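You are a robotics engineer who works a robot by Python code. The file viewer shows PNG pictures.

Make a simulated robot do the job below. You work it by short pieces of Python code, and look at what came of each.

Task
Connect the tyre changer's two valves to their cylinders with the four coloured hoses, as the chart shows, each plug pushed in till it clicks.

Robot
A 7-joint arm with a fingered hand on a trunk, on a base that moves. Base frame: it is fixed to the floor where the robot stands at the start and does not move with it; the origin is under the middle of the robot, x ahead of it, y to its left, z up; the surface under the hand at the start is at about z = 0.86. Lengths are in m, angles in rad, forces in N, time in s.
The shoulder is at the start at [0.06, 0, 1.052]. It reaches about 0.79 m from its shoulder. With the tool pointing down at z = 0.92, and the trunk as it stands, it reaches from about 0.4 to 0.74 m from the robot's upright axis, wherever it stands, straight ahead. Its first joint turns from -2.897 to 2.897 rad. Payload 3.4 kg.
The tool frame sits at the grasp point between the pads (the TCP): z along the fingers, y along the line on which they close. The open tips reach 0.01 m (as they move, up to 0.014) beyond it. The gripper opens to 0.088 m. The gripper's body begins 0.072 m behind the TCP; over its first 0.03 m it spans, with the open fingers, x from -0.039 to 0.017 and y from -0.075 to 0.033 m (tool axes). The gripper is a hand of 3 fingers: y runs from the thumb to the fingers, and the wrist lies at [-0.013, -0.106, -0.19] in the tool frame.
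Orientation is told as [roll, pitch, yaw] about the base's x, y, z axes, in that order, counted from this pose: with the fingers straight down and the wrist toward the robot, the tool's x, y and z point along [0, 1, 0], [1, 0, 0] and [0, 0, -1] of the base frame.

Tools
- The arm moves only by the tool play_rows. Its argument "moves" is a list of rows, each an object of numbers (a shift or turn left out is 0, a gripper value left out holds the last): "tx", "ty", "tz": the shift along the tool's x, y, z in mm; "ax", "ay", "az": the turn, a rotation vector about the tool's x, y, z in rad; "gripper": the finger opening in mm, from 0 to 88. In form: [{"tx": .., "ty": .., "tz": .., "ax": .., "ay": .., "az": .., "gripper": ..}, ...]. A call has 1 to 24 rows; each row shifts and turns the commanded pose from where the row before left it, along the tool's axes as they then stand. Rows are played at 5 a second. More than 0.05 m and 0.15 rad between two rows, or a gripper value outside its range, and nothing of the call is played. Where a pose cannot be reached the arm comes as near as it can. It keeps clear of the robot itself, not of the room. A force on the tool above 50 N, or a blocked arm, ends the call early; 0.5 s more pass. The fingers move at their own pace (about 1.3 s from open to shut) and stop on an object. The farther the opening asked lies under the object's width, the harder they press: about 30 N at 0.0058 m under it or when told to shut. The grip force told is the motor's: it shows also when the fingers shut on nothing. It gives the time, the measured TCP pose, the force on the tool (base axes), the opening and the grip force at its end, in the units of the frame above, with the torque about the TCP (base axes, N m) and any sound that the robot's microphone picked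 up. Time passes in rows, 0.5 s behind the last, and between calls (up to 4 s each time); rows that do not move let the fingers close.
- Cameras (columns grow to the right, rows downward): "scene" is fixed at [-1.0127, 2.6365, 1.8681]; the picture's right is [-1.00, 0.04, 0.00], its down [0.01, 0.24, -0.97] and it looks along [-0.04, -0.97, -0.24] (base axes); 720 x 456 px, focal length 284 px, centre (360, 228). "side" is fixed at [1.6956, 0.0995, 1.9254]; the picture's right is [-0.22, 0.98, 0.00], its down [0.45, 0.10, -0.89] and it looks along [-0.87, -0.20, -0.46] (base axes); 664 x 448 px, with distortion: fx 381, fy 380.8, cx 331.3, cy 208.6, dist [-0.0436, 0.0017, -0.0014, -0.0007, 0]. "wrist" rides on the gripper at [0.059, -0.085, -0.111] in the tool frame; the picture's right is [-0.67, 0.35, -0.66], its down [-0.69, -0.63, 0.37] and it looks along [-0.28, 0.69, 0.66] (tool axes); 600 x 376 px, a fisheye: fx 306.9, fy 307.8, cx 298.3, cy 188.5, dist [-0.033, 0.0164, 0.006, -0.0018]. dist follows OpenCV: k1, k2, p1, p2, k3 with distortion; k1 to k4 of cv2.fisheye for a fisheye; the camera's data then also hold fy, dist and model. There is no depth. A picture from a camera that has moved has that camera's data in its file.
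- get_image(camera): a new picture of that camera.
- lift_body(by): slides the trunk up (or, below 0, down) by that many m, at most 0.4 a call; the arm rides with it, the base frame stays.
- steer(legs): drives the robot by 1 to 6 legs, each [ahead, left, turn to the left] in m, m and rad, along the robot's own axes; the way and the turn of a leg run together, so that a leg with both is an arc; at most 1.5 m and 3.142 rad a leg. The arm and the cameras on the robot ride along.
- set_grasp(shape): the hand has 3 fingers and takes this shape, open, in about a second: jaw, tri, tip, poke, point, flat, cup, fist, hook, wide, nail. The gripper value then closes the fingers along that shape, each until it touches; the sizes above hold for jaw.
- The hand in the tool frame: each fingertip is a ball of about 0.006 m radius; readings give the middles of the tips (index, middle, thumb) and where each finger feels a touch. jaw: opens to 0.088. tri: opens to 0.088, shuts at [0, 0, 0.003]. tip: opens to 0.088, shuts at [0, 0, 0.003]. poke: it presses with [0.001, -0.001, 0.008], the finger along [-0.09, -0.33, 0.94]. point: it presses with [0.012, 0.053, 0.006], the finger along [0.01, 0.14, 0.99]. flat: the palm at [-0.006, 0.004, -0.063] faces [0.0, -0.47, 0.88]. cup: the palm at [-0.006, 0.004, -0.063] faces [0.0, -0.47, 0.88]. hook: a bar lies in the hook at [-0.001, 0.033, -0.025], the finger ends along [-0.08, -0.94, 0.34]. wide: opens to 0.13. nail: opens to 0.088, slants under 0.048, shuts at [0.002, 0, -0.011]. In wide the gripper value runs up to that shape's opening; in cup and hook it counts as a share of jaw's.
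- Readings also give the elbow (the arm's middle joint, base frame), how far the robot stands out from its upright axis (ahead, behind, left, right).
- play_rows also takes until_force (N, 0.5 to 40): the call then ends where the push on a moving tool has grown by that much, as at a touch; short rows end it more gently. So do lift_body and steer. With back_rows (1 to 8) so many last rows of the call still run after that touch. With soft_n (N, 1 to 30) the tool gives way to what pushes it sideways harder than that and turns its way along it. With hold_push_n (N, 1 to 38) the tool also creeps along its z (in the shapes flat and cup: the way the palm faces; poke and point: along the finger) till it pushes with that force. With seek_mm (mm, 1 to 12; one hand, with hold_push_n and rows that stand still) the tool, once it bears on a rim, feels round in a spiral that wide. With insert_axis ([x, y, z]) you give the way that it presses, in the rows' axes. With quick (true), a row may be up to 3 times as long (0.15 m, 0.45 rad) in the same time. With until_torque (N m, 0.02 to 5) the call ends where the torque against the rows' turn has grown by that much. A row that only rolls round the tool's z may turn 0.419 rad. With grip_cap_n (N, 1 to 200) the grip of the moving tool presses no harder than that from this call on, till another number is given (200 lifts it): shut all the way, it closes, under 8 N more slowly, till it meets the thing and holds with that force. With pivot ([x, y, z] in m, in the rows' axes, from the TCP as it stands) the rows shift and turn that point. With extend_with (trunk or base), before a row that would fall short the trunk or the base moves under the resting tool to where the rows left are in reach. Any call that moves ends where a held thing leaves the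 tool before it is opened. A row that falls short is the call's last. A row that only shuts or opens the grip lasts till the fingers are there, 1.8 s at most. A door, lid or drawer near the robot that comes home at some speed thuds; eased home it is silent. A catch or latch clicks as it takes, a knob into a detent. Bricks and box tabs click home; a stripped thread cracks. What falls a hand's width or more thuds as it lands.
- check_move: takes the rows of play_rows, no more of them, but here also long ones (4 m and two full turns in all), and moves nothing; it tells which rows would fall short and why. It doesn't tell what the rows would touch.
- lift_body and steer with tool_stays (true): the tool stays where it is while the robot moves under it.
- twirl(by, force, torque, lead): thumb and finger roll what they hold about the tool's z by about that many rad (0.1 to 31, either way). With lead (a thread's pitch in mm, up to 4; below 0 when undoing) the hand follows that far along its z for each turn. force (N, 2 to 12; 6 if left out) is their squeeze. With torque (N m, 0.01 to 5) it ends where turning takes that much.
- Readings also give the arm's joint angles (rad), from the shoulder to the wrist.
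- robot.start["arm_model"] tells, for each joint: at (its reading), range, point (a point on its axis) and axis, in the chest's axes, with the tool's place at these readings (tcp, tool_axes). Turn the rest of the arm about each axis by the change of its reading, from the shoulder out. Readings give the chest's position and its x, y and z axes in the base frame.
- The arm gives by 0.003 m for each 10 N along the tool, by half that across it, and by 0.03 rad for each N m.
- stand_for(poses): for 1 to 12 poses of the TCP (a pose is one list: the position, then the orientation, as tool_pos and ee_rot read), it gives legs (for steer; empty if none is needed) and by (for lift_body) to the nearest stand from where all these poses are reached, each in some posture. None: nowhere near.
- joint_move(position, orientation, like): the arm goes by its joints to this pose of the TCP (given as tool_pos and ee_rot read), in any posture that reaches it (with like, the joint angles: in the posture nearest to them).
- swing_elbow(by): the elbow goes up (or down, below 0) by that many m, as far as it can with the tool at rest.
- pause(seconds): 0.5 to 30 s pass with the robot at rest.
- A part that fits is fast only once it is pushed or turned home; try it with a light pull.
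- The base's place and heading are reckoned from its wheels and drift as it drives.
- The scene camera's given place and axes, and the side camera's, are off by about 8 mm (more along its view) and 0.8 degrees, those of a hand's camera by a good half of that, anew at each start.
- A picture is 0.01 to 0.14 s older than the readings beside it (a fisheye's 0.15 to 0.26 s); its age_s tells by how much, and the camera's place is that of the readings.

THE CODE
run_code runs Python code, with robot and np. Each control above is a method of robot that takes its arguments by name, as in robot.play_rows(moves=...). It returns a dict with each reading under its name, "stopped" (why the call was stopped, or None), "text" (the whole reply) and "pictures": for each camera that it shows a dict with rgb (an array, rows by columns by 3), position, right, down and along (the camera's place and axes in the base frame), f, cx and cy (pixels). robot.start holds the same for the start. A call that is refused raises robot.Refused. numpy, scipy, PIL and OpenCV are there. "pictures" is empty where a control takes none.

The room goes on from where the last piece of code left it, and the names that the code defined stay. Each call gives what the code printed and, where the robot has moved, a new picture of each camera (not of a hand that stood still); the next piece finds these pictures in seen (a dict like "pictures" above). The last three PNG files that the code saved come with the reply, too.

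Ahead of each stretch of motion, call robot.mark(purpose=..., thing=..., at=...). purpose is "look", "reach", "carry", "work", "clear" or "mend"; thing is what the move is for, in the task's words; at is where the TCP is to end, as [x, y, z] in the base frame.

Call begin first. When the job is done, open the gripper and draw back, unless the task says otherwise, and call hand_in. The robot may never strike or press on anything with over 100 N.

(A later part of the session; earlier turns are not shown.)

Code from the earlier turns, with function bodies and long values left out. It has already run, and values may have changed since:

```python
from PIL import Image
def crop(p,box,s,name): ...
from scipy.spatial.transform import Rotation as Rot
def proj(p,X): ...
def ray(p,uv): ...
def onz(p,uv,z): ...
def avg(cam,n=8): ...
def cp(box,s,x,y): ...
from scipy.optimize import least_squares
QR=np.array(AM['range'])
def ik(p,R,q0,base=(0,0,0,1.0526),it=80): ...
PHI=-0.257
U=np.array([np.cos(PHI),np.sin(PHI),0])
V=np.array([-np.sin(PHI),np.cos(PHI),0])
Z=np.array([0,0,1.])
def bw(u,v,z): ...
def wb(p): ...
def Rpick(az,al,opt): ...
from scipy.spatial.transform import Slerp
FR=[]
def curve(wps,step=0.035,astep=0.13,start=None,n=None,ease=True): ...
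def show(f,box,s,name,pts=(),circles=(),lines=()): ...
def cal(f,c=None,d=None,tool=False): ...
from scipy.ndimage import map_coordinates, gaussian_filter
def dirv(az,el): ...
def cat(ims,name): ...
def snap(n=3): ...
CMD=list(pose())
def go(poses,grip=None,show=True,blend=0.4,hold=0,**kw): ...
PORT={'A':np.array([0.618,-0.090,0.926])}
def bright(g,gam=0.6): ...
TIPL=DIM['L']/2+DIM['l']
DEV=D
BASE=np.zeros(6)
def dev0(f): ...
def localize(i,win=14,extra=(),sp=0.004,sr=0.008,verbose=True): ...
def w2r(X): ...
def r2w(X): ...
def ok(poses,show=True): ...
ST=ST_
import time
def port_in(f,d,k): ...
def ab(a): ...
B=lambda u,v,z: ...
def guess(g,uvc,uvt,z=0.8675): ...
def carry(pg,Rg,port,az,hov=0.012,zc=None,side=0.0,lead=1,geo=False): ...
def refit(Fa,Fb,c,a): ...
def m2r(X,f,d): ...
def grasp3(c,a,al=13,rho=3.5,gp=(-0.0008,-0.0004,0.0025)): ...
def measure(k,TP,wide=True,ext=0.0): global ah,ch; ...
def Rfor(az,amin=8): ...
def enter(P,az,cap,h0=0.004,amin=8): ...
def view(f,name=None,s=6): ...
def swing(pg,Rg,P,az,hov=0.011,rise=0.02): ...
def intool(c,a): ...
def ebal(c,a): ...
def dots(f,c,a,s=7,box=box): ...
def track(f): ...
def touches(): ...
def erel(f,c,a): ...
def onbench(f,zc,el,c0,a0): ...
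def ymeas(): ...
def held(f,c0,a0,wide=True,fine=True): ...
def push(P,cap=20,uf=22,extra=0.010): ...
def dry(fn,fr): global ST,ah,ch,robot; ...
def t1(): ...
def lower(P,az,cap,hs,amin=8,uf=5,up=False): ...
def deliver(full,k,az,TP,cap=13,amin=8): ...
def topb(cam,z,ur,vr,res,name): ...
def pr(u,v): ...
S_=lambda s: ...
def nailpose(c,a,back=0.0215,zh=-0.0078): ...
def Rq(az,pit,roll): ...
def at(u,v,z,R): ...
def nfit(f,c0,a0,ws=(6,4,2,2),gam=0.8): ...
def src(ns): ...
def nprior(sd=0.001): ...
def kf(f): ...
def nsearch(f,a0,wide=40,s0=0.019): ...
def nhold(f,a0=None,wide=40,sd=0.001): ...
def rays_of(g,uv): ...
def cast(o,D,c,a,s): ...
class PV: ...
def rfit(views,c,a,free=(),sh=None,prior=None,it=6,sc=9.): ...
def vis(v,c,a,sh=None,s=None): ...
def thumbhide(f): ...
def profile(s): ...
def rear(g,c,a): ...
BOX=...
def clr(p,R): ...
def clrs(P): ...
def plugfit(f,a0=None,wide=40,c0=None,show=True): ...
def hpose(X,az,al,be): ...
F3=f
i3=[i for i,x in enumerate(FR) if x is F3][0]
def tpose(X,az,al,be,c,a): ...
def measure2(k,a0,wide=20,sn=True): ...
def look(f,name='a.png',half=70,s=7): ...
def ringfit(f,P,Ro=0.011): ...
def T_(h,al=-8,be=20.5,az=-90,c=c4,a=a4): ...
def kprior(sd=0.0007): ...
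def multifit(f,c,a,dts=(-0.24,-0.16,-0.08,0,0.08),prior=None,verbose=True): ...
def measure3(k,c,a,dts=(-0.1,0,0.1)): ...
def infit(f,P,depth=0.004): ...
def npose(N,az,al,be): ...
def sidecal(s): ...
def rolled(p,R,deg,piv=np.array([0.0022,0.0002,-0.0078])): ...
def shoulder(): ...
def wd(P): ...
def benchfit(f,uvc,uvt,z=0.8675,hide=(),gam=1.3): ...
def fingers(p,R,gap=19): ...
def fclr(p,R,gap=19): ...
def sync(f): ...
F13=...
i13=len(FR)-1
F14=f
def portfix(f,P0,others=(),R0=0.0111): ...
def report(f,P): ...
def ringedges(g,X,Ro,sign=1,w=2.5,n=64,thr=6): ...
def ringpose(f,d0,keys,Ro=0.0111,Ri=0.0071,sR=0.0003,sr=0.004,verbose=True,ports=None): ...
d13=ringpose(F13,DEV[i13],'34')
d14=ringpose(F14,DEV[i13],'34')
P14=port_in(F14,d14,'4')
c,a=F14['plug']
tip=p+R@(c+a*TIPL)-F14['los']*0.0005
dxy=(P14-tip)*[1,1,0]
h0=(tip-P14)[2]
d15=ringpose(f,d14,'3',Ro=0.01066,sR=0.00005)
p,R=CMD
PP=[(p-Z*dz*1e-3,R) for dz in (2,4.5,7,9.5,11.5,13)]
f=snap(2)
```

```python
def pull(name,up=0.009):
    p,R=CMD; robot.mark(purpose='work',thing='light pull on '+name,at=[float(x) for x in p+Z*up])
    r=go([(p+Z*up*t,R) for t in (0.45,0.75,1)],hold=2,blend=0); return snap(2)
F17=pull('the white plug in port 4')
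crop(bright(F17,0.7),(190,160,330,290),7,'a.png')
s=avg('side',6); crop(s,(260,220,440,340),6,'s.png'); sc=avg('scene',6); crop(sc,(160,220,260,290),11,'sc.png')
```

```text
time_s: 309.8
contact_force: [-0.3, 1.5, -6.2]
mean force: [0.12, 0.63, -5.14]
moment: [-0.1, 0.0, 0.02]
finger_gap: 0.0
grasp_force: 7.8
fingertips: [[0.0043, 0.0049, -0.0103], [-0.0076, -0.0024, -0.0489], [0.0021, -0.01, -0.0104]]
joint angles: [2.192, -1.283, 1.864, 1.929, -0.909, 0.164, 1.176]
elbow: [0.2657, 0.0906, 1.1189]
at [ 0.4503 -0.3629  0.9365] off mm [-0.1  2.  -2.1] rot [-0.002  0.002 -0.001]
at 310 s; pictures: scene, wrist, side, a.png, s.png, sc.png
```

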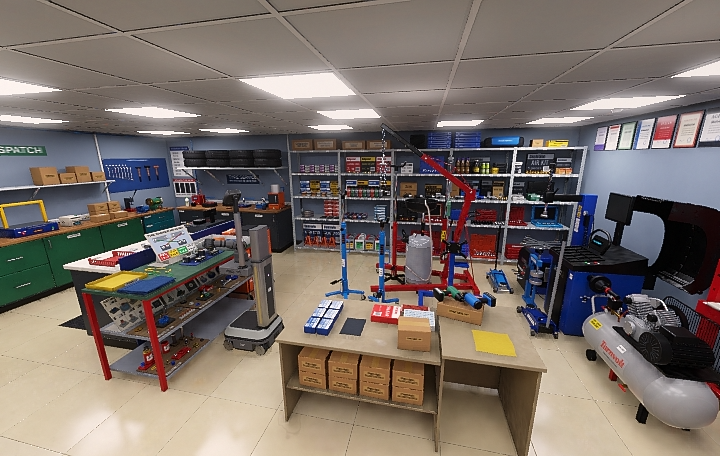

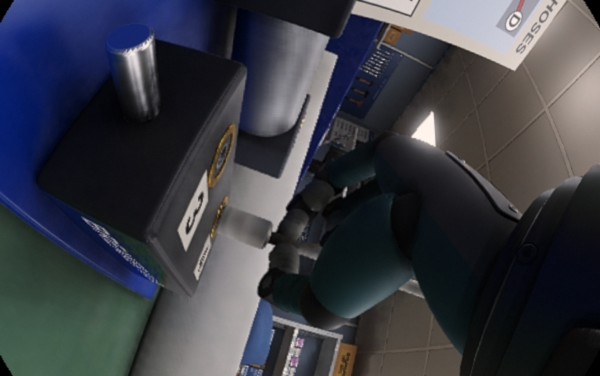

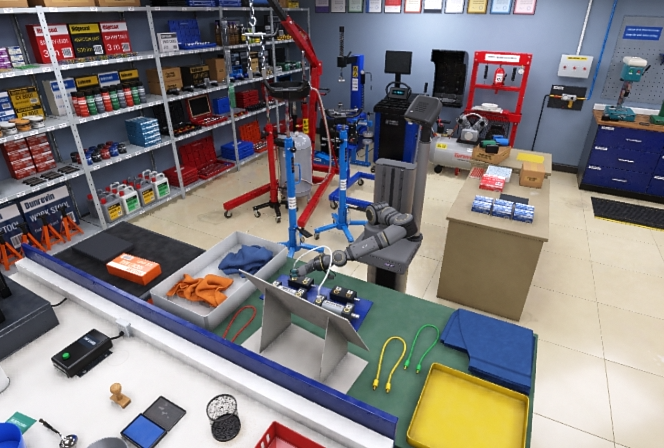

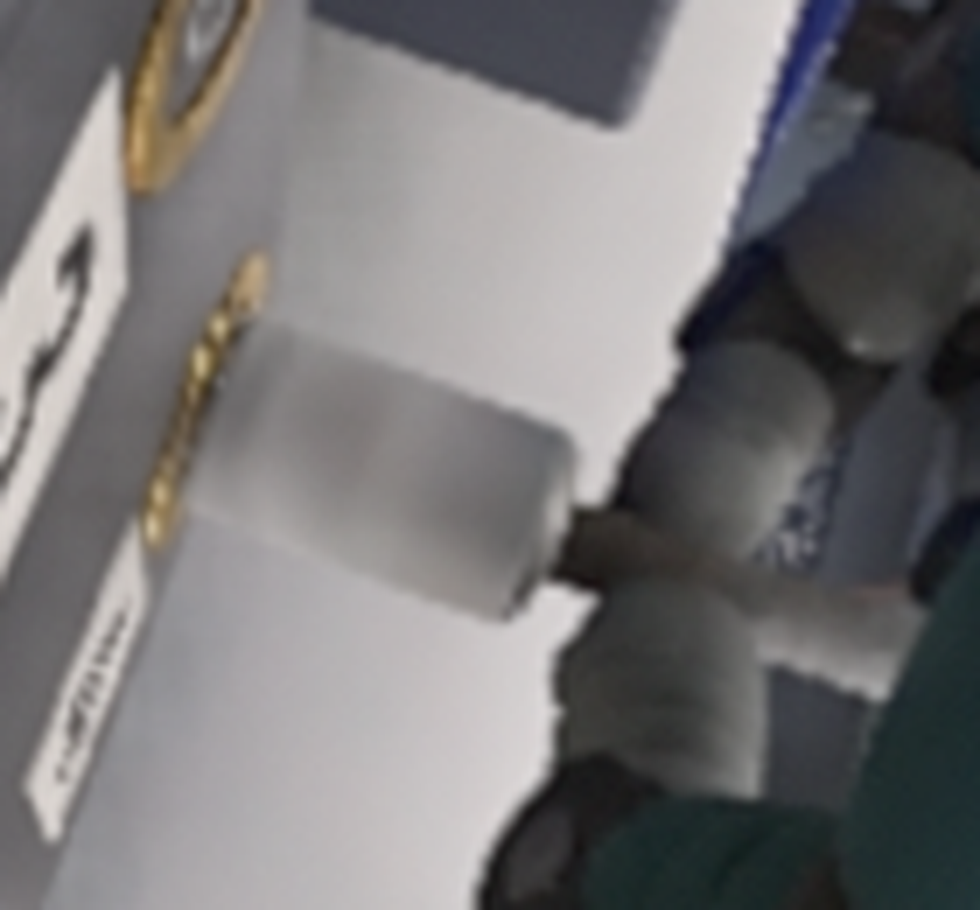

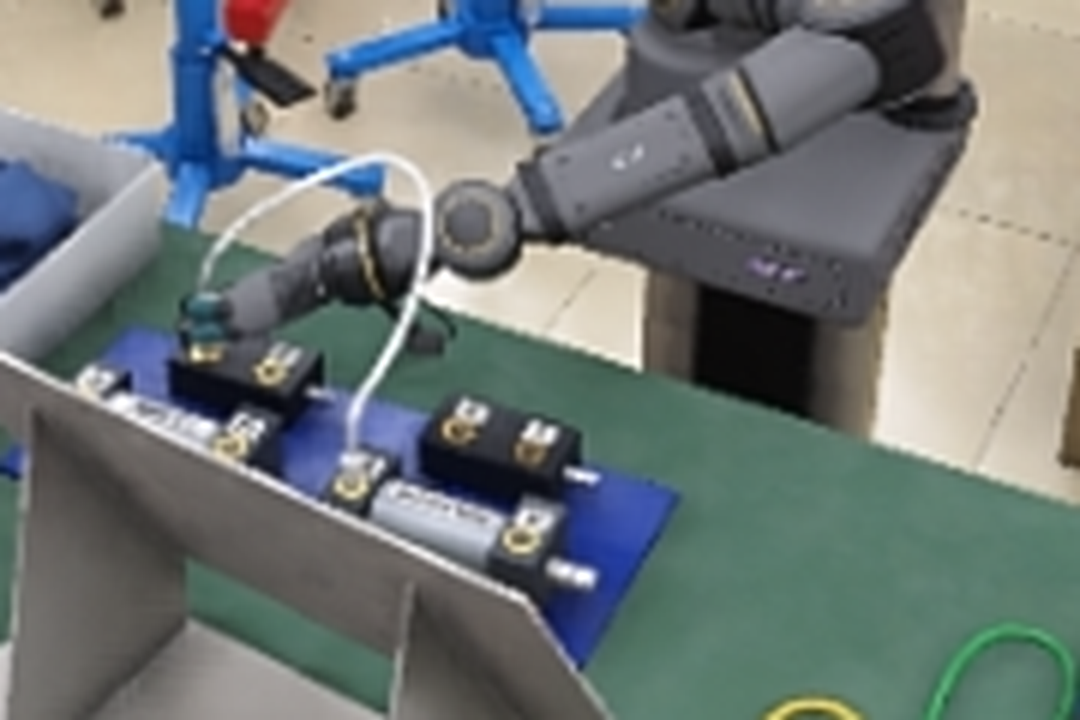

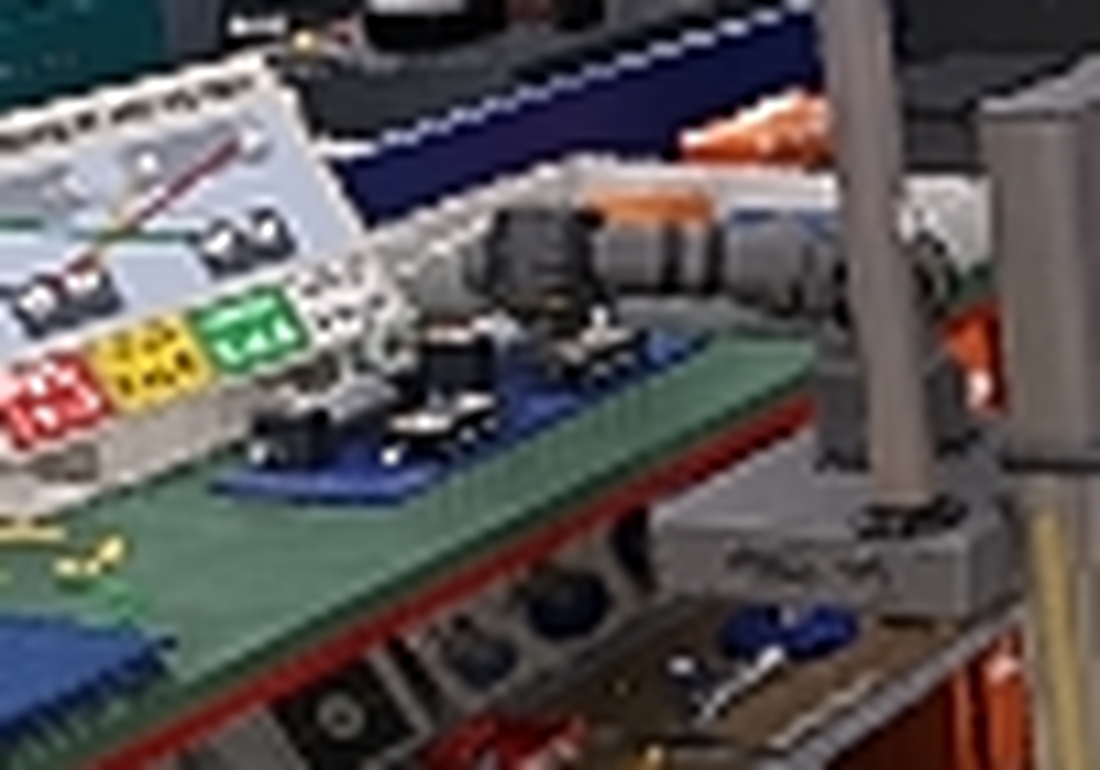

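```python
def basept(u,v):
    t=w2r(bw(u,v,0)); return (t[0],t[1],PHI-BASE[5],1.0526)
qn=np.array(ST['joint angles']); x,y,h=ST['robot x, y, heading']; b0=(x,y,h,1.0526)
print(np.round(ik(*CMD,qn,b0)[0],2), np.round(wb(r2w(np.array([x,y,0]))),3))
rs=np.random.RandomState(0)
def sols(w,base,n=60):
    out=[]
    for i in range(n):
        q,e,el=ik(w[0],w[1],QR[:,0]+(QR[:,1]-QR[:,0])*rs.rand(7),base,it=60)
        if e<5e-4: out.append((np.min(np.minimum(q-QR[:,0],QR[:,1]-q)),q,wb(r2w(el))))
    return sorted(out,key=lambda t:-t[0])
for k,az,al,be in (('D',0,5,15),('1',0,0,20)):
  for bu,bv in ((0,-0.03),(-0.05,-0.25),(-0.15,-0.25)):
    w=hpose(w2r(PORT[k]),az,al,be); S=sols(w,basept(bu,bv)); print(k,bu,bv,len(S),clr(*w))
    seen_=set()
    for m,q,el in S:
        key=(q[1]>0,q[2]>0,q[5]>0)
        if key in seen_: continue
        seen_.add(key); print('    ',round(m,2),np.round(q,2),np.round(el,2))
```

```text
[ 2.2  -1.27  1.86  1.92 -0.91  0.17  1.17] [-0.001 -0.027  0.   ]
D 0 -0.03 35 (-8, 'cam', 'bin')
     0.8 [ 0.76  0.96  0.1   1.2  -1.71 -1.21 -0.71] [ 0.23 -0.19  1.17]
     0.58 [ 0.64  0.96 -0.09  1.2   1.57  1.29  2.42] [ 0.25 -0.17  1.17]
     0.53 [ 0.38  1.03 -0.53  1.2  -1.25 -1.48 -0.69] [ 0.28 -0.14  1.16]
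     0.41 [1.16 1.14 0.83 1.2  0.79 0.91 2.59] [ 0.18 -0.25  1.14]
     0.24 [-1.99 -1.14 -2.32  1.2  -2.34 -0.91 -0.55] [ 0.18 -0.25  1.14]
     0.09 [-2.06 -1.08 -2.48  1.2   0.97  0.97  2.53] [ 0.19 -0.23  1.15]
     0.04 [-2.83 -1.07  2.5   1.2  -1.16 -1.53 -0.67] [ 0.28 -0.13  1.15]
D -0.05 -0.25 44 (-8, 'cam', 'bin')
     1.01 [ 0.83  0.97  0.83  1.56 -1.68 -0.5  -1.03] [ 0.18 -0.4   1.18]
     0.96 [ 0.01  0.79 -0.3   1.56 -1.1  -1.05 -0.89] [ 0.22 -0.26  1.21]
     0.85 [0.38 0.78 0.19 1.56 1.83 0.83 2.15] [ 0.2  -0.32  1.21]
     0.63 [-0.26  0.9  -0.68  1.56  2.22  1.21  2.37] [ 0.23 -0.21  1.19]
     0.24 [ 2.62 -1.19  2.01  1.56 -0.61 -1.42 -0.54] [ 0.24 -0.16  1.14]
     0.2 [ 2.66 -1.12  2.09  1.56  2.47  1.39  2.55] [ 0.24 -0.17  1.15]
     0.07 [-2.09 -1.36 -1.83  1.56 -2.79 -0.19 -0.34] [ 0.17 -0.46  1.1 ]
     0.0 [-2.06 -1.47 -1.73  1.56 -0.26  0.19 -2.97] [ 0.16 -0.46  1.07]
D -0.15 -0.25 29 (-8, 'cam', 'bin')
     0.76 [-0.01  1.23 -0.49  0.8  -1.1  -0.97 -0.46] [ 0.17 -0.27  1.11]
     0.76 [ 0.39  1.23  0.49  0.8  -1.96 -0.65 -0.48] [ 0.15 -0.33  1.11]
     0.37 [ 0.14  1.18 -0.13  0.8   1.76  0.85  2.64] [ 0.16 -0.29  1.12]
     0.33 [0.4  1.23 0.52 0.8  1.15 0.64 2.67] [ 0.15 -0.34  1.11]
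     0.14 [-2.62 -1.32 -2.28  0.8  -2.41 -0.54 -0.34] [ 0.15 -0.36  1.09]
     0.14 [-2.62 -1.33 -2.27  0.8   0.72  0.54  2.8 ] [ 0.15 -0.36  1.09]
1 0 -0.03 43 (21, 'fing', 'v12')
     0.18 [ 1.35  1.11  1.24  2.38 -0.71 -0.45 -2.49] [ 0.14 -0.26  1.16]
     0.18 [-1.9  -0.89 -2.01  2.38 -0.84 -0.59 -2.2 ] [ 0.16 -0.22  1.2 ]
     0.18 [-0.06  0.41 -0.18  2.38 -0.81 -1.16 -1.54] [ 0.2  -0.03  1.28]
     0.18 [1.41 1.29 1.3  2.38 2.66 0.35 0.29] [ 0.13 -0.28  1.12]
     0.18 [-0.94  0.8  -1.07  2.38  2.56  1.5   2.02] [0.2  0.11 1.22]
     0.18 [-1.98 -0.78 -2.09  2.38  2.27  0.67  1.07] [ 0.17 -0.2   1.23]
     0.13 [ 2.56 -0.53  2.43  2.38  2.42  1.31  1.77] [0.2  0.03 1.26]
1 -0.05 -0.25 26 (21, 'fing', 'v12')
     0.6 [ 0.09  0.77  0.71  1.96 -0.07 -0.77 -2.3 ] [ 0.21 -0.25  1.22]
     0.6 [-1.31  0.9  -0.91  1.96 -0.14 -0.88 -1.11] [ 0.09 -0.05  1.2 ]
     0.38 [ 1.79 -0.94  2.19  1.96 -0.14 -0.89 -1.05] [ 0.09 -0.04  1.19]
     0.0 [-2.6  -1.46 -1.79  1.96  0.06 -0.77  3.  ] [ 0.25 -0.36  1.07]
1 -0.15 -0.25 37 (21, 'fing', 'v12')
     1.06 [-0.14  0.9   0.39  1.51 -0.31 -0.55 -1.93] [ 0.13 -0.21  1.19]
     1.05 [-0.92  1.01 -0.71  1.51 -0.33 -0.74 -1.05] [ 0.07 -0.08  1.17]
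     0.07 [-0.57  0.87 -0.21  1.51  2.79  0.65  1.69] [ 0.1  -0.14  1.19]
     0.05 [-0.26  0.87  0.22  1.51  2.81  0.58  1.36] [ 0.12 -0.19  1.19]
     0.05 [ 2.22 -1.01  2.44  1.51  2.82  0.74  2.09] [ 0.07 -0.08  1.17]
     0.02 [-2.81 -1.32 -1.99  1.51 -0.01 -0.46 -2.98] [ 0.16 -0.3   1.11]
     0.02 [ 2.3  -0.96  2.55  1.5  -0.34 -0.72 -1.15] [ 0.08 -0.09  1.18]
at 310 s; pictures: none, as the robot has not moved
```

```python
s=avg('side',8); g=sidecal(s)
a_=topb(g,0.864,(0.30,1.05),(-0.55,0.0),0.00075,None); b_=topb(g,0.965,(0.30,1.05),(-0.55,0.0),0.00075,None); cat([a_,b_],'a.png')
g13=cal(F13,d=d13)
for uv in ((80,548),(250,352),(330,275),(420,192)): print('bin foot',np.round(wb(onz(g13,cp((0,0),2,*uv),0.860)),3))
for uv in ((205,672),(700,95),(400,425)): print('rim ray',[np.round(wb(onz(g13,cp((0,0),2,*uv),z)),3) for z in (0.955,)], np.round(wb(ray(g13,cp((0,0),2,*uv))),3))
print(np.round(wb(g13['position']),3))
```

```text
bin foot [ 0.375 -0.373  0.86 ]
bin foot [ 0.512 -0.379  0.86 ]
bin foot [ 0.576 -0.382  0.86 ]
bin foot [ 0.653 -0.378  0.86 ]
rim ray [array([ 0.412, -0.224,  0.955])] [-0.248 -0.967 -0.06 ]
rim ray [array([ 0.659, -0.203,  0.955])] [ 0.837 -0.546 -0.039]
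rim ray [array([ 0.497, -0.234,  0.955])] [ 0.264 -0.963 -0.056]
[ 0.452 -0.068  0.965]
at 310 s; pictures: a.png
```

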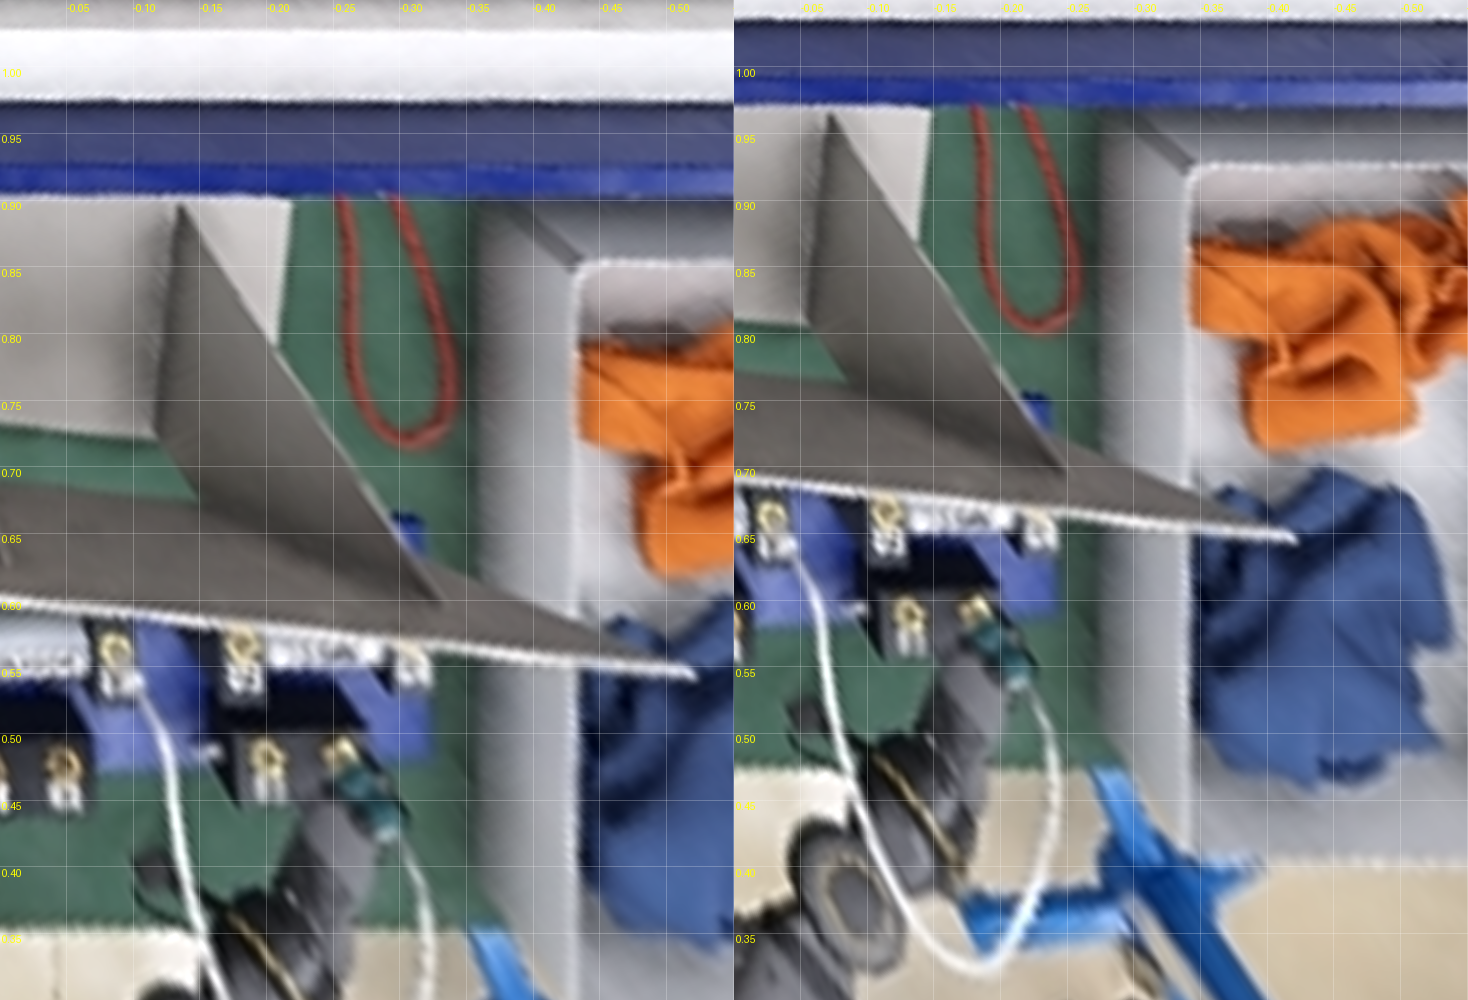

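```python
BOX['bin']=((0.36,0.92),(-0.7,-0.358),(0.86,0.949))
g=sidecal(s)
for nm,uv,z in (('table foot',(438,297),0),('table foot2',(524,323),0),('table top',(447,217),0.8),('jack foot',(322,257),0),('jack foot',(350,268),0),('jack',(290,255),0)):
    print(nm,np.round(wb(onz(g,uv,z)),2))
topb(g,0.0,(-1.6,0.4),(-1.5,1.3),0.0025,'a.png')
print(ST['text'])
```

```text
table foot [-0.75  0.2   0.  ]
table foot2 [-0.74  0.81 -0.  ]
table top [-0.53  0.21  0.8 ]
jack foot [-0.81 -0.83  0.  ]
jack foot [-0.77 -0.55  0.  ]
jack [-0.7 -1.1  0. ]
time_s: 309.8
tool_pos: [0.4501, -0.3624, 0.9357]
ee_rot: [-1.118, -0.157, -0.454]
contact_force: [-0.3, 1.5, -6.2]
mean force: [0.12, 0.63, -5.14]
moment: [-0.1, 0.0, 0.02]
finger_gap: 0.0
grasp_force: 7.8
shape: nail
fingertips: [[0.0043, 0.0049, -0.0103], [-0.0076, -0.0024, -0.0489], [0.0021, -0.01, -0.0104]]
joint angles: [2.192, -1.283, 1.864, 1.929, -0.909, 0.164, 1.176]
elbow: [0.2657, 0.0906, 1.1189]
joints allow a turn about the tool's z of: [1.92, -0.698]
trunk travel left (down, up): [-0.526, 0.064]
robot x, y, heading: [-0.0069, -0.0253, -0.26]
stands out: [0.573, 0.269, 0.269, 0.28]
chest position: [-0.0048, -0.0264, 1.0536]
chest axes: [[0.9663, -0.2575, -0.0003], [0.2575, 0.9663, -0.0008], [0.0005, 0.0006, 1.0]]
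at 310 s; pictures: a.png
```

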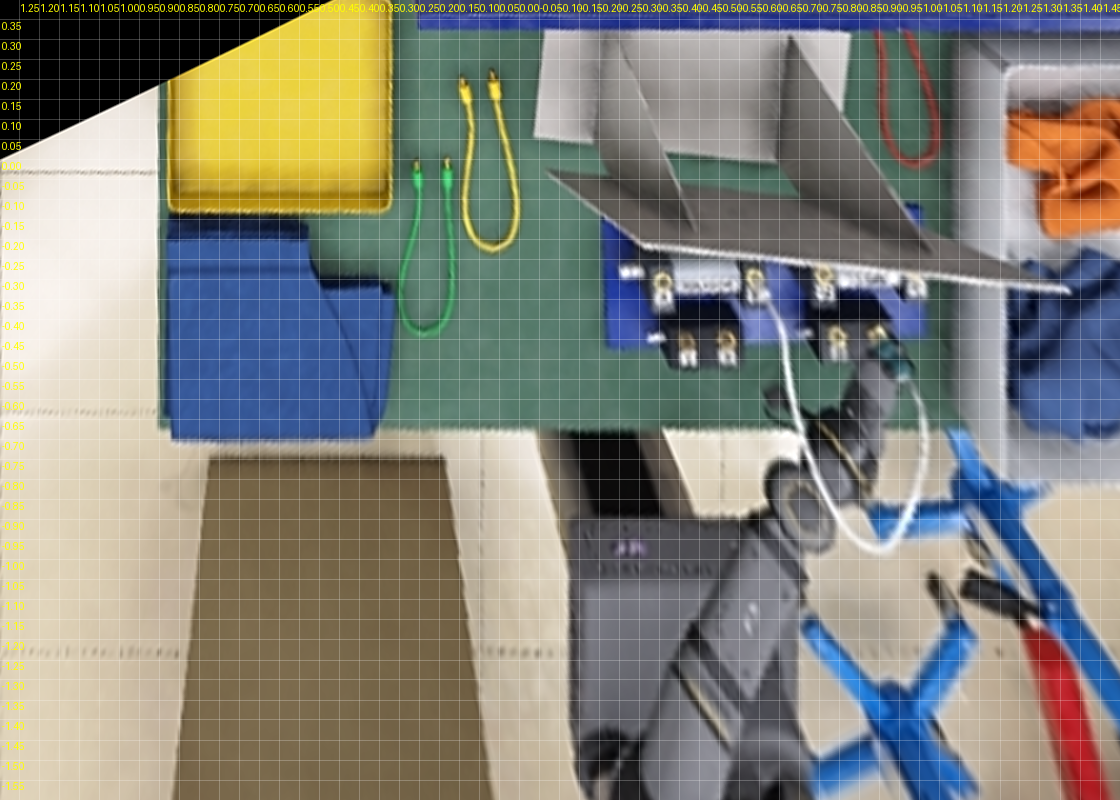

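```python
p,R=CMD
Ry=Rpick(PHI+np.radians(15),np.radians(28),2); sl=Slerp([0,1],Rot.from_matrix([R,Ry]))
p0=p-Z*0.003
W=[(p0+V*0.022-U*0.004+Z*0.002,R),(p0+V*0.04-U*0.05+Z*0.012,R),(B(0.43,-0.12,0.975),sl(0.15).as_matrix())]
PP=[(p0,R)]+curve(W,start=(p0,R),step=0.025,astep=0.13); good=ok(PP); print(len(PP),good,[clr(*w)[0] for w in PP],wd(PP))
if good:
    robot.mark(purpose='clear',thing='white hose plug in port 4',at=[float(x) for x in PP[-1][0]])
    r=go(PP[:1],grip=22,show=False,blend=0); r=go(PP[1:],grip=22,hold=0)
    f=snap(2); F18=f
    Image.fromarray(bright(f,0.7)['rgb']).resize((1200,752),Image.LANCZOS).save('w.png')
    s=avg('side',6); crop(s,(260,220,440,340),6,'s.png'); sc=avg('scene',6); crop(sc,(160,220,260,290),11,'sc.png')
```

```text
9 True [20, 17, 16, 36, 51, 60, 72, 87, 96] [386, 384, 370, 346, 328, 315, 307, 303, 303]
at [ 0.4496 -0.3639  0.9342] off mm [-0.7  1.  -1.4] rot [-0.001 -0.001 -0.   ]
time_s: 313.2
contact_force: [0.4, -1.3, 0.7]
moment: [0.0, 0.03, 0.0]
finger_gap: 0.0231
grasp_force: 0.1
fingertips: [[0.0014, 0.0164, -0.0107], [-0.0071, -0.0034, -0.0395], [0.0021, -0.0175, -0.0118]]
joint angles: [1.581, -0.846, 1.728, 2.29, -0.784, 0.531, 1.161]
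elbow: [0.1377, 0.1389, 1.2192]
at [ 0.3832 -0.2228  0.9731] off mm [-2.1  3.2 -1.9] rot [-0.002  0.003  0.   ]
at 313 s; pictures: scene, wrist, side, w.png, s.png, sc.png
```

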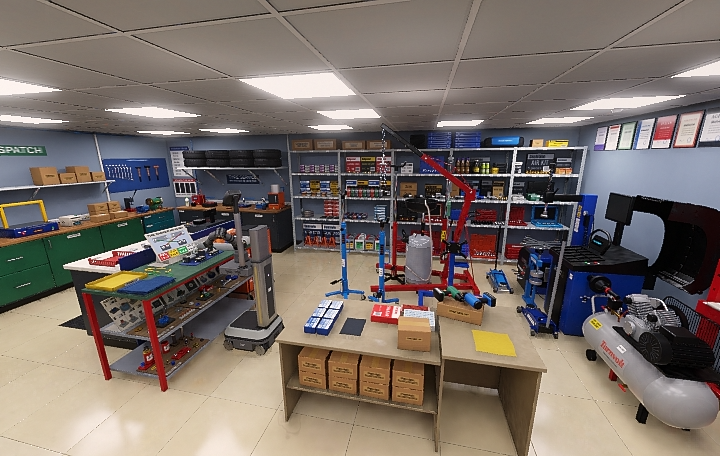

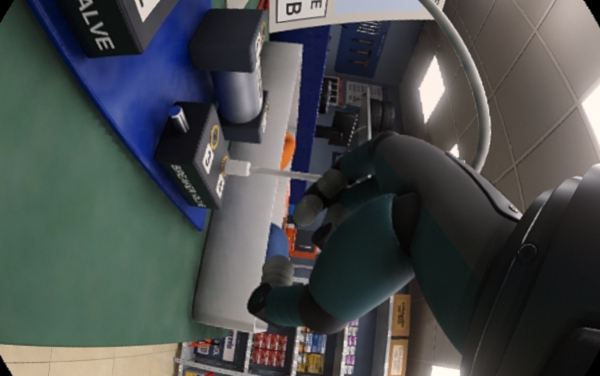

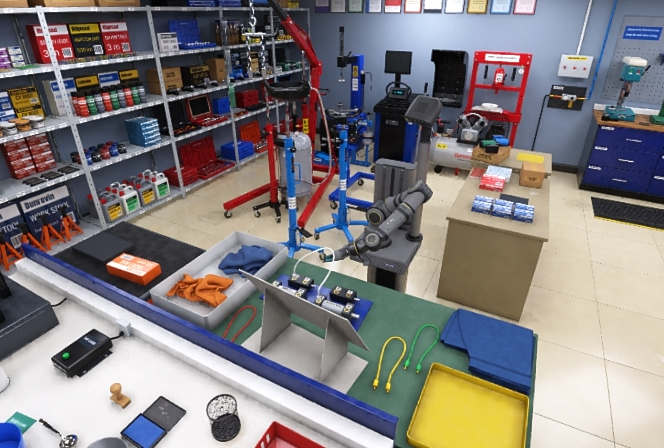

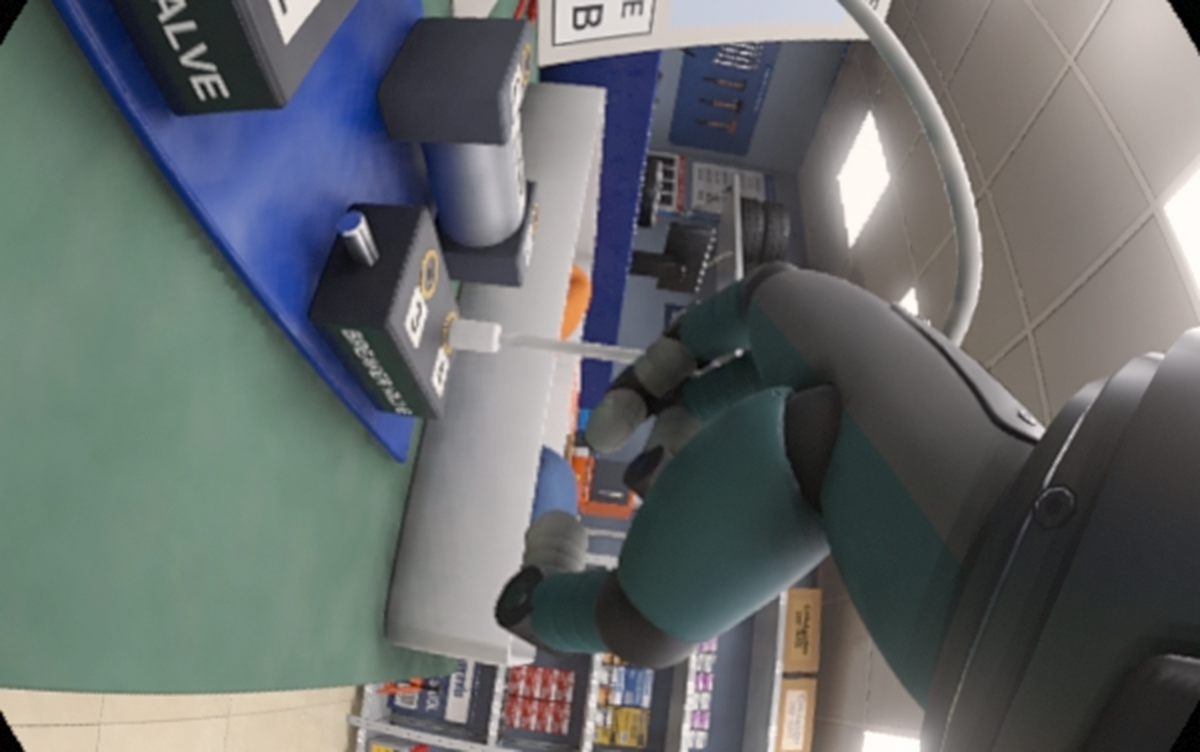

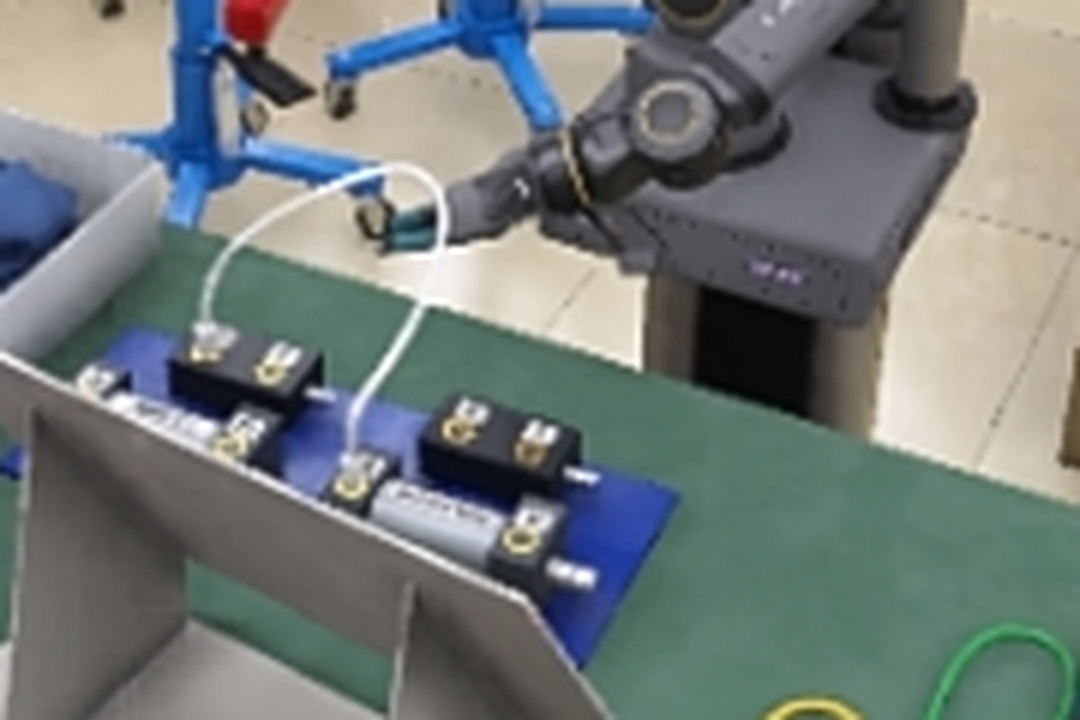

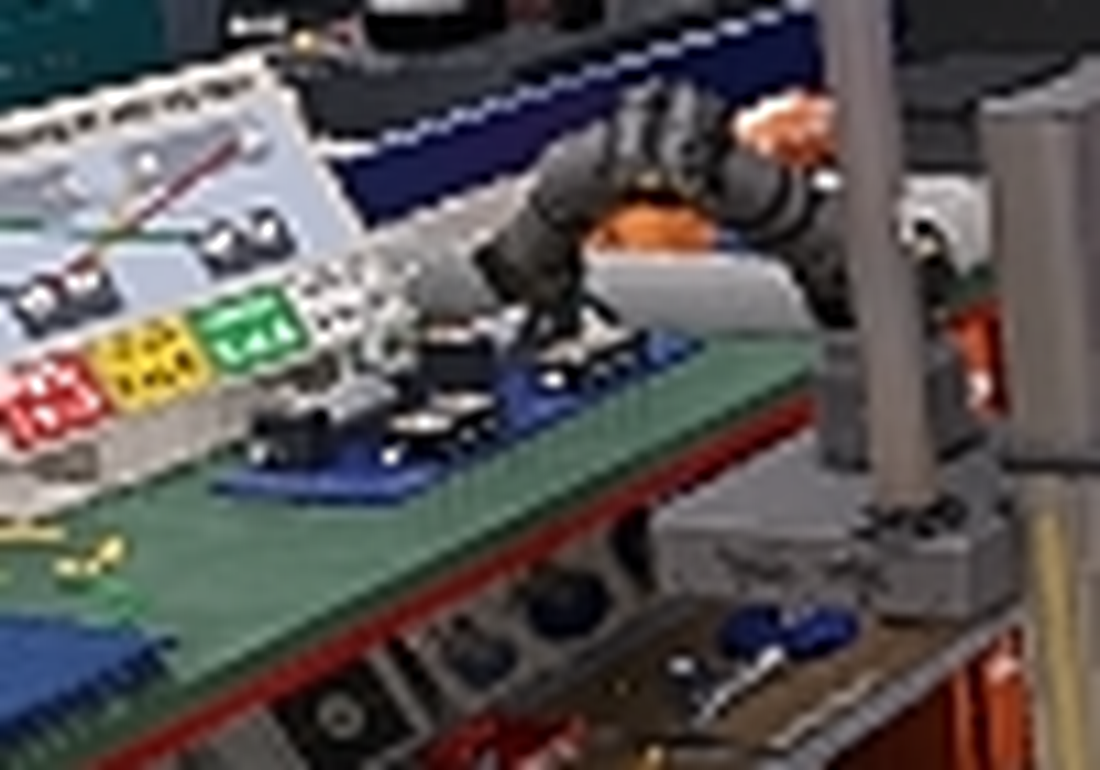

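```python
gS=sidecal(s); d18=localize(len(FR)-1); d18=ringpose(F18,d18,'3',Ro=0.01066,sR=0.00005); gW=cal(F18,d=d18)
sp=np.array([cp((260,220),6,*q) for q in ((352,445),(356,415),(372,380),(400,332),(427,280),(441,235),(440,198),(422,175),(395,167),(360,177),(320,192),(280,210),(245,235),(218,265),(207,295),(205,320))])
wp=np.array([cp((0,0),2,*q) for q in ((855,5),(900,70),(940,140),(965,215),(968,275),(955,330),(640,357),(570,348),(505,340))])
from scipy.interpolate import CubicSpline
Pb=PORT['B']+Z*0.025; P4_=PORT['4']+Z*0.025
def archpts(x):
    C=np.r_[[Pb],x.reshape(-1,3),[P4_]]; t=np.linspace(0,1,len(C)); return CubicSpline(t,C,bc_type=((1,Z*0.47),(1,-Z*0.47)))(np.linspace(0,1,300))
def dcurve(uv,Q):
    a_,b_=uv[:-1],uv[1:]; out=[]
    for q in Q:
        t=np.clip(((q-a_)*(b_-a_)).sum(1)/np.maximum(((b_-a_)**2).sum(1),1e-9),0,1); D=np.linalg.norm(a_+t[:,None]*(b_-a_)-q,axis=1); out.append(D.min())
    return np.array(out)
def res(x):
    X=archpts(x); ds=np.linalg.norm(np.diff(X,axis=0),axis=1)
    return np.r_[dcurve(proj(gS,X),sp)/0.3,dcurve(proj(gW,X),wp)/1.0,(ds[::15]/ds.mean()-1)/0.03,np.diff(X[::25],3,axis=0).ravel()/0.02]
t=np.linspace(0,1,8)[1:-1,None]; x0=Pb*(1-t)+P4_*t+(Z*0.14+bw(-0.06,0.03,0))*np.sin(np.pi*t)
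sol=least_squares(res,x0.ravel()); ARW=archpts(sol.x); print('len',np.linalg.norm(np.diff(ARW,axis=0),axis=1).sum(),sol.cost); print(np.round([wb(q) for q in ARW[::20]],3))
show(gS,(280,235,350,310),10,'a.png',lines=[ARW]); show(gW,(200,0,520,200),3,'b.png',lines=[ARW])
```

```text
too few landmarks
dev [-6.1 13.8  5.9  3.8  0.7  4.1] Ro 10.65 Ri 7.08 bias 0.74 rms 0.20 ranges [np.float64(269.2)] sd [1.55 3.94 1.42 3.64 3.64 7.96 0.05]
len 0.5000481292265913 53.25624543686794
[[ 0.624 -0.051  0.952]
 [ 0.617 -0.048  0.984]
 [ 0.599 -0.042  1.012]
 [ 0.571 -0.036  1.029]
 [ 0.541 -0.035  1.043]
 [ 0.514 -0.045  1.062]
 [ 0.49  -0.062  1.079]
 [ 0.465 -0.08   1.078]
 [ 0.442 -0.099  1.061]
 [ 0.434 -0.122  1.041]
 [ 0.442 -0.149  1.026]
 [ 0.464 -0.174  1.016]
 [ 0.492 -0.192  1.009]
 [ 0.514 -0.207  0.993]
 [ 0.522 -0.219  0.963]]
at 313 s; pictures: a.png, b.png
```

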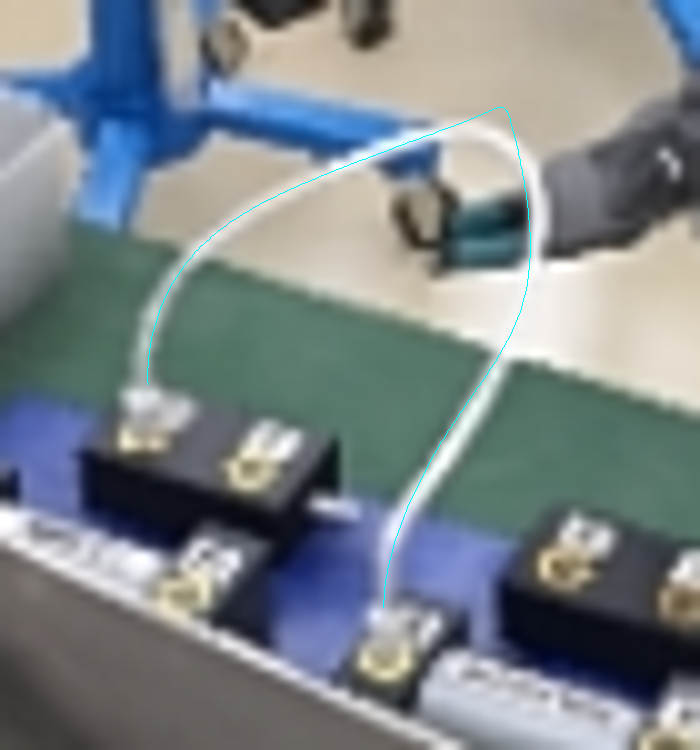

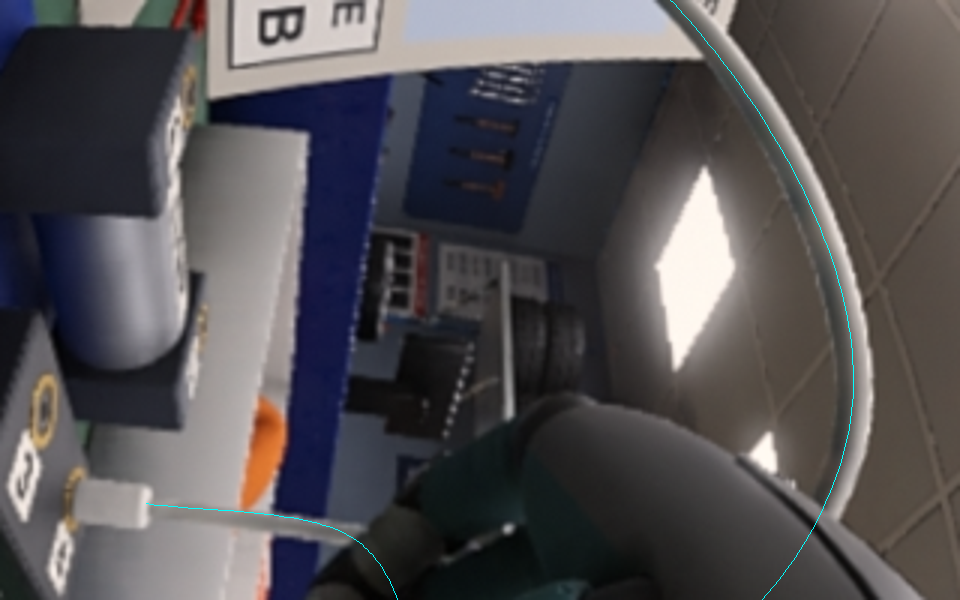

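```python
NS=22; HL=0.47
# rest shape from the untouched hoses (top view, px of 0.5 mm)
ye=np.array([(299,85),(310,135),(326,190),(341,245),(352,305),(358,365),(355,420),(344,462),(320,483),(290,490),(258,482),(230,455),(215,410),(211,355),(215,290),(224,220),(231,160),(228,125),(222,95)])*0.0005
gr_=np.array([(165,325),(168,390),(174,460),(178,530),(178,590),(173,650),(158,695),(130,717),(100,723),(68,713),(45,685),(37,635),(40,575),(54,510),(72,445),(85,385),(88,350),(86,322)])*0.0005
def restcurv(Q):
    s_=np.r_[0,np.cumsum(np.linalg.norm(np.diff(Q,axis=0),axis=1))]; cs=CubicSpline(s_,Q); tt=np.linspace(0,s_[-1],NS+1); D=np.diff(cs(tt),axis=0); an=np.unwrap(np.arctan2(D[:,1],D[:,0])); return s_[-1],np.diff(an)
for Q in (ye,gr_): L_,k_=restcurv(Q); print(round(L_,3),np.round(k_,2),k_.sum())
k0=(restcurv(ye)[1]+restcurv(gr_)[1])/2; k0=(k0+k0[::-1])/2; K0=np.r_[0,gaussian_filter(k0,0.6),0]; print(np.round(K0,2),K0.sum())
def expm(v):
    return Rot.from_rotvec(v).as_matrix()
def chain(p0,R0,th,L):
    """x of each frame runs along the hose; rest bends are about z"""
    E=expm(th); Rs=[];R=R0
    for i in range(NS+1): R=R@E[i]; Rs.append(R)
    Rs=np.array(Rs); ln=np.r_[np.full(NS,L/NS),0.024]; P=p0+np.r_[[np.zeros(3)],np.cumsum(Rs[:,:,0]*ln[:,None],0)]; return P,Rs
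def Jr(th):
    a=np.linalg.norm(th,axis=1)[:,None,None]+1e-9; K=np.zeros((len(th),3,3)); K[:,0,1]=-th[:,2];K[:,0,2]=th[:,1];K[:,1,0]=th[:,2];K[:,1,2]=-th[:,0];K[:,2,0]=-th[:,1];K[:,2,1]=th[:,0]
    return np.eye(3)-(1-np.cos(a))/a**2*K+(a-np.sin(a))/a**3*K@K
RP=dict(EI=2.5e-3,w=0.55,wp=0.06,g=0.8,ks=1.0,L=0.46,mu=0.8)
def solve(p0,R0,th,end=None,anch=None,k0=None,rp=None,it=40,floor=None):
    rp=rp or RP; l=rp['L']/NS; Kd=np.tile(np.array([rp['g'],1,1])*rp['EI']/l,(NS+1,1)); Kd[[0,-1]]*=1.6
    if k0 is not None: Kd[0]=k0
    t0=np.c_[np.zeros((NS+1,2)),K0*rp['ks']]; wn=np.r_[0,np.full(NS,rp['w']*l),0.]; wn[-2:]+=rp['wp']/2; th=th.copy(); tri_=np.tril(np.ones((NS+2,NS+1)),-1)[:,:,None,None]
    for k in range(it):
        P,Rs=chain(p0,R0,th,rp['L']); A=Rs@Jr(th)
        J=(np.cross(A.transpose(0,2,1)[None],(P[:,None]-P[None,:NS+1])[:,:,None,:])*tri_).reshape(NS+2,-1,3)
        H=np.diag(Kd.ravel()*1.0); F=np.zeros((NS+2,3)); F[:,2]-=wn; gq=(Kd*(th-t0)).ravel()
        if floor is not None:
            pen,nrm=floor(P)
            for i in np.nonzero(pen>-0.0002)[0]:
                if i==0: continue
                Jn=J[i]@nrm[i]; F[i]+=nrm[i]*300*max(pen[i],0); H+=300*np.outer(Jn,Jn)
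        if anch is not None:
            for i,(xa,fm) in anch.items():
                dx=(P[i]-xa)*[1,1,0]; kk=fm/np.sqrt(dx@dx+0.001**2); F[i]-=kk*dx; H+=kk*J[i][:,:2]@J[i][:,:2].T
        if end is not None:
            e=P[NS]-end[0]; F[NS]-=400*e; H+=400*J[NS]@J[NS].T; Aw=A.transpose(0,2,1).reshape(-1,3)
            er=Rot.from_matrix(Rs[-1]@end[1].T).as_rotvec(); Ke=end[1]@np.diag(end[2])@end[1].T; gq=gq+Aw@(Ke@er); H+=Aw@Ke@Aw.T
        gq=gq-np.einsum('ijk,ik->j',J,F); dq=-np.linalg.solve(H+np.eye(len(H))*0.02,gq); m=np.abs(J.transpose(0,2,1)@dq).max(); dq*=min(1,0.012/max(m,1e-9),0.15/np.abs(dq).max()); th+=dq.reshape(-1,3)
        if m<5e-5: break
    P,Rs=chain(p0,R0,th,rp['L']); return th,P,Rs
def portframe(nat,up=True):
    """hose frame at a port; nat = bench bearing toward which it naturally curves"""
    x=Z if up else -Z; y=dirv(PHI+np.radians(nat),0); return np.array([x,y,np.cross(x,y)]).T
sg=np.sign(K0.sum()); K0=K0*sg
def arch(k1,k2,n1,n2,rp=None,th=None,it=80):
    th=np.c_[np.zeros((NS+1,2)),K0] if th is None else th
    return solve(PORT[k1]+Z*0.025,portframe(n1),th,end=(PORT[k2]+Z*0.025,portframe(n2,False),[3,3,3]),rp=rp,it=it)
t=time.time(); th,Pw,Rs=arch('B','4',180,10,it=200); print(time.time()-t); print(np.round([wb(q) for q in Pw[::2]],3))
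gW=cal(F18,d=np.r_[dev0(F18)[:3]+np.array([-0.002,0.003,0.001]),0,0,0.004])
show(gS,(280,235,350,310),10,'a.png',lines=[Pw]); show(gW,(200,0,520,200),3,'b.png',lines=[Pw])
```

```text
0.442 [-0.06 -0.02  0.03  0.06  0.05  0.06  0.12  0.09  0.39  0.67  0.6   0.58
  0.45  0.21  0.11  0.07  0.04  0.03 -0.01 -0.16 -0.16] 3.1638850886049736
0.439 [-0.04 -0.01  0.01  0.03  0.03  0.04  0.06  0.14  0.49  0.58  0.62  0.65
  0.45  0.14  0.11  0.1   0.04 -0.   -0.04 -0.09 -0.17] 3.135077445634386
[ 0.   -0.1  -0.07 -0.01  0.03  0.04  0.07  0.1   0.19  0.43  0.59  0.61
  0.59  0.43  0.19  0.1   0.07  0.04  0.03 -0.01 -0.07 -0.1   0.  ] 3.14948126711968
0.026619672775268555
[[ 0.624 -0.051  0.952]
 [ 0.622 -0.059  0.992]
 [ 0.621 -0.077  1.03 ]
 [ 0.616 -0.099  1.065]
 [ 0.606 -0.121  1.1  ]
 [ 0.584 -0.142  1.128]
 [ 0.549 -0.161  1.123]
 [ 0.531 -0.175  1.089]
 [ 0.525 -0.189  1.05 ]
 [ 0.524 -0.204  1.011]
 [ 0.524 -0.217  0.971]
 [ 0.523 -0.223  0.93 ]]
at 313 s; pictures: a.png, b.png
```

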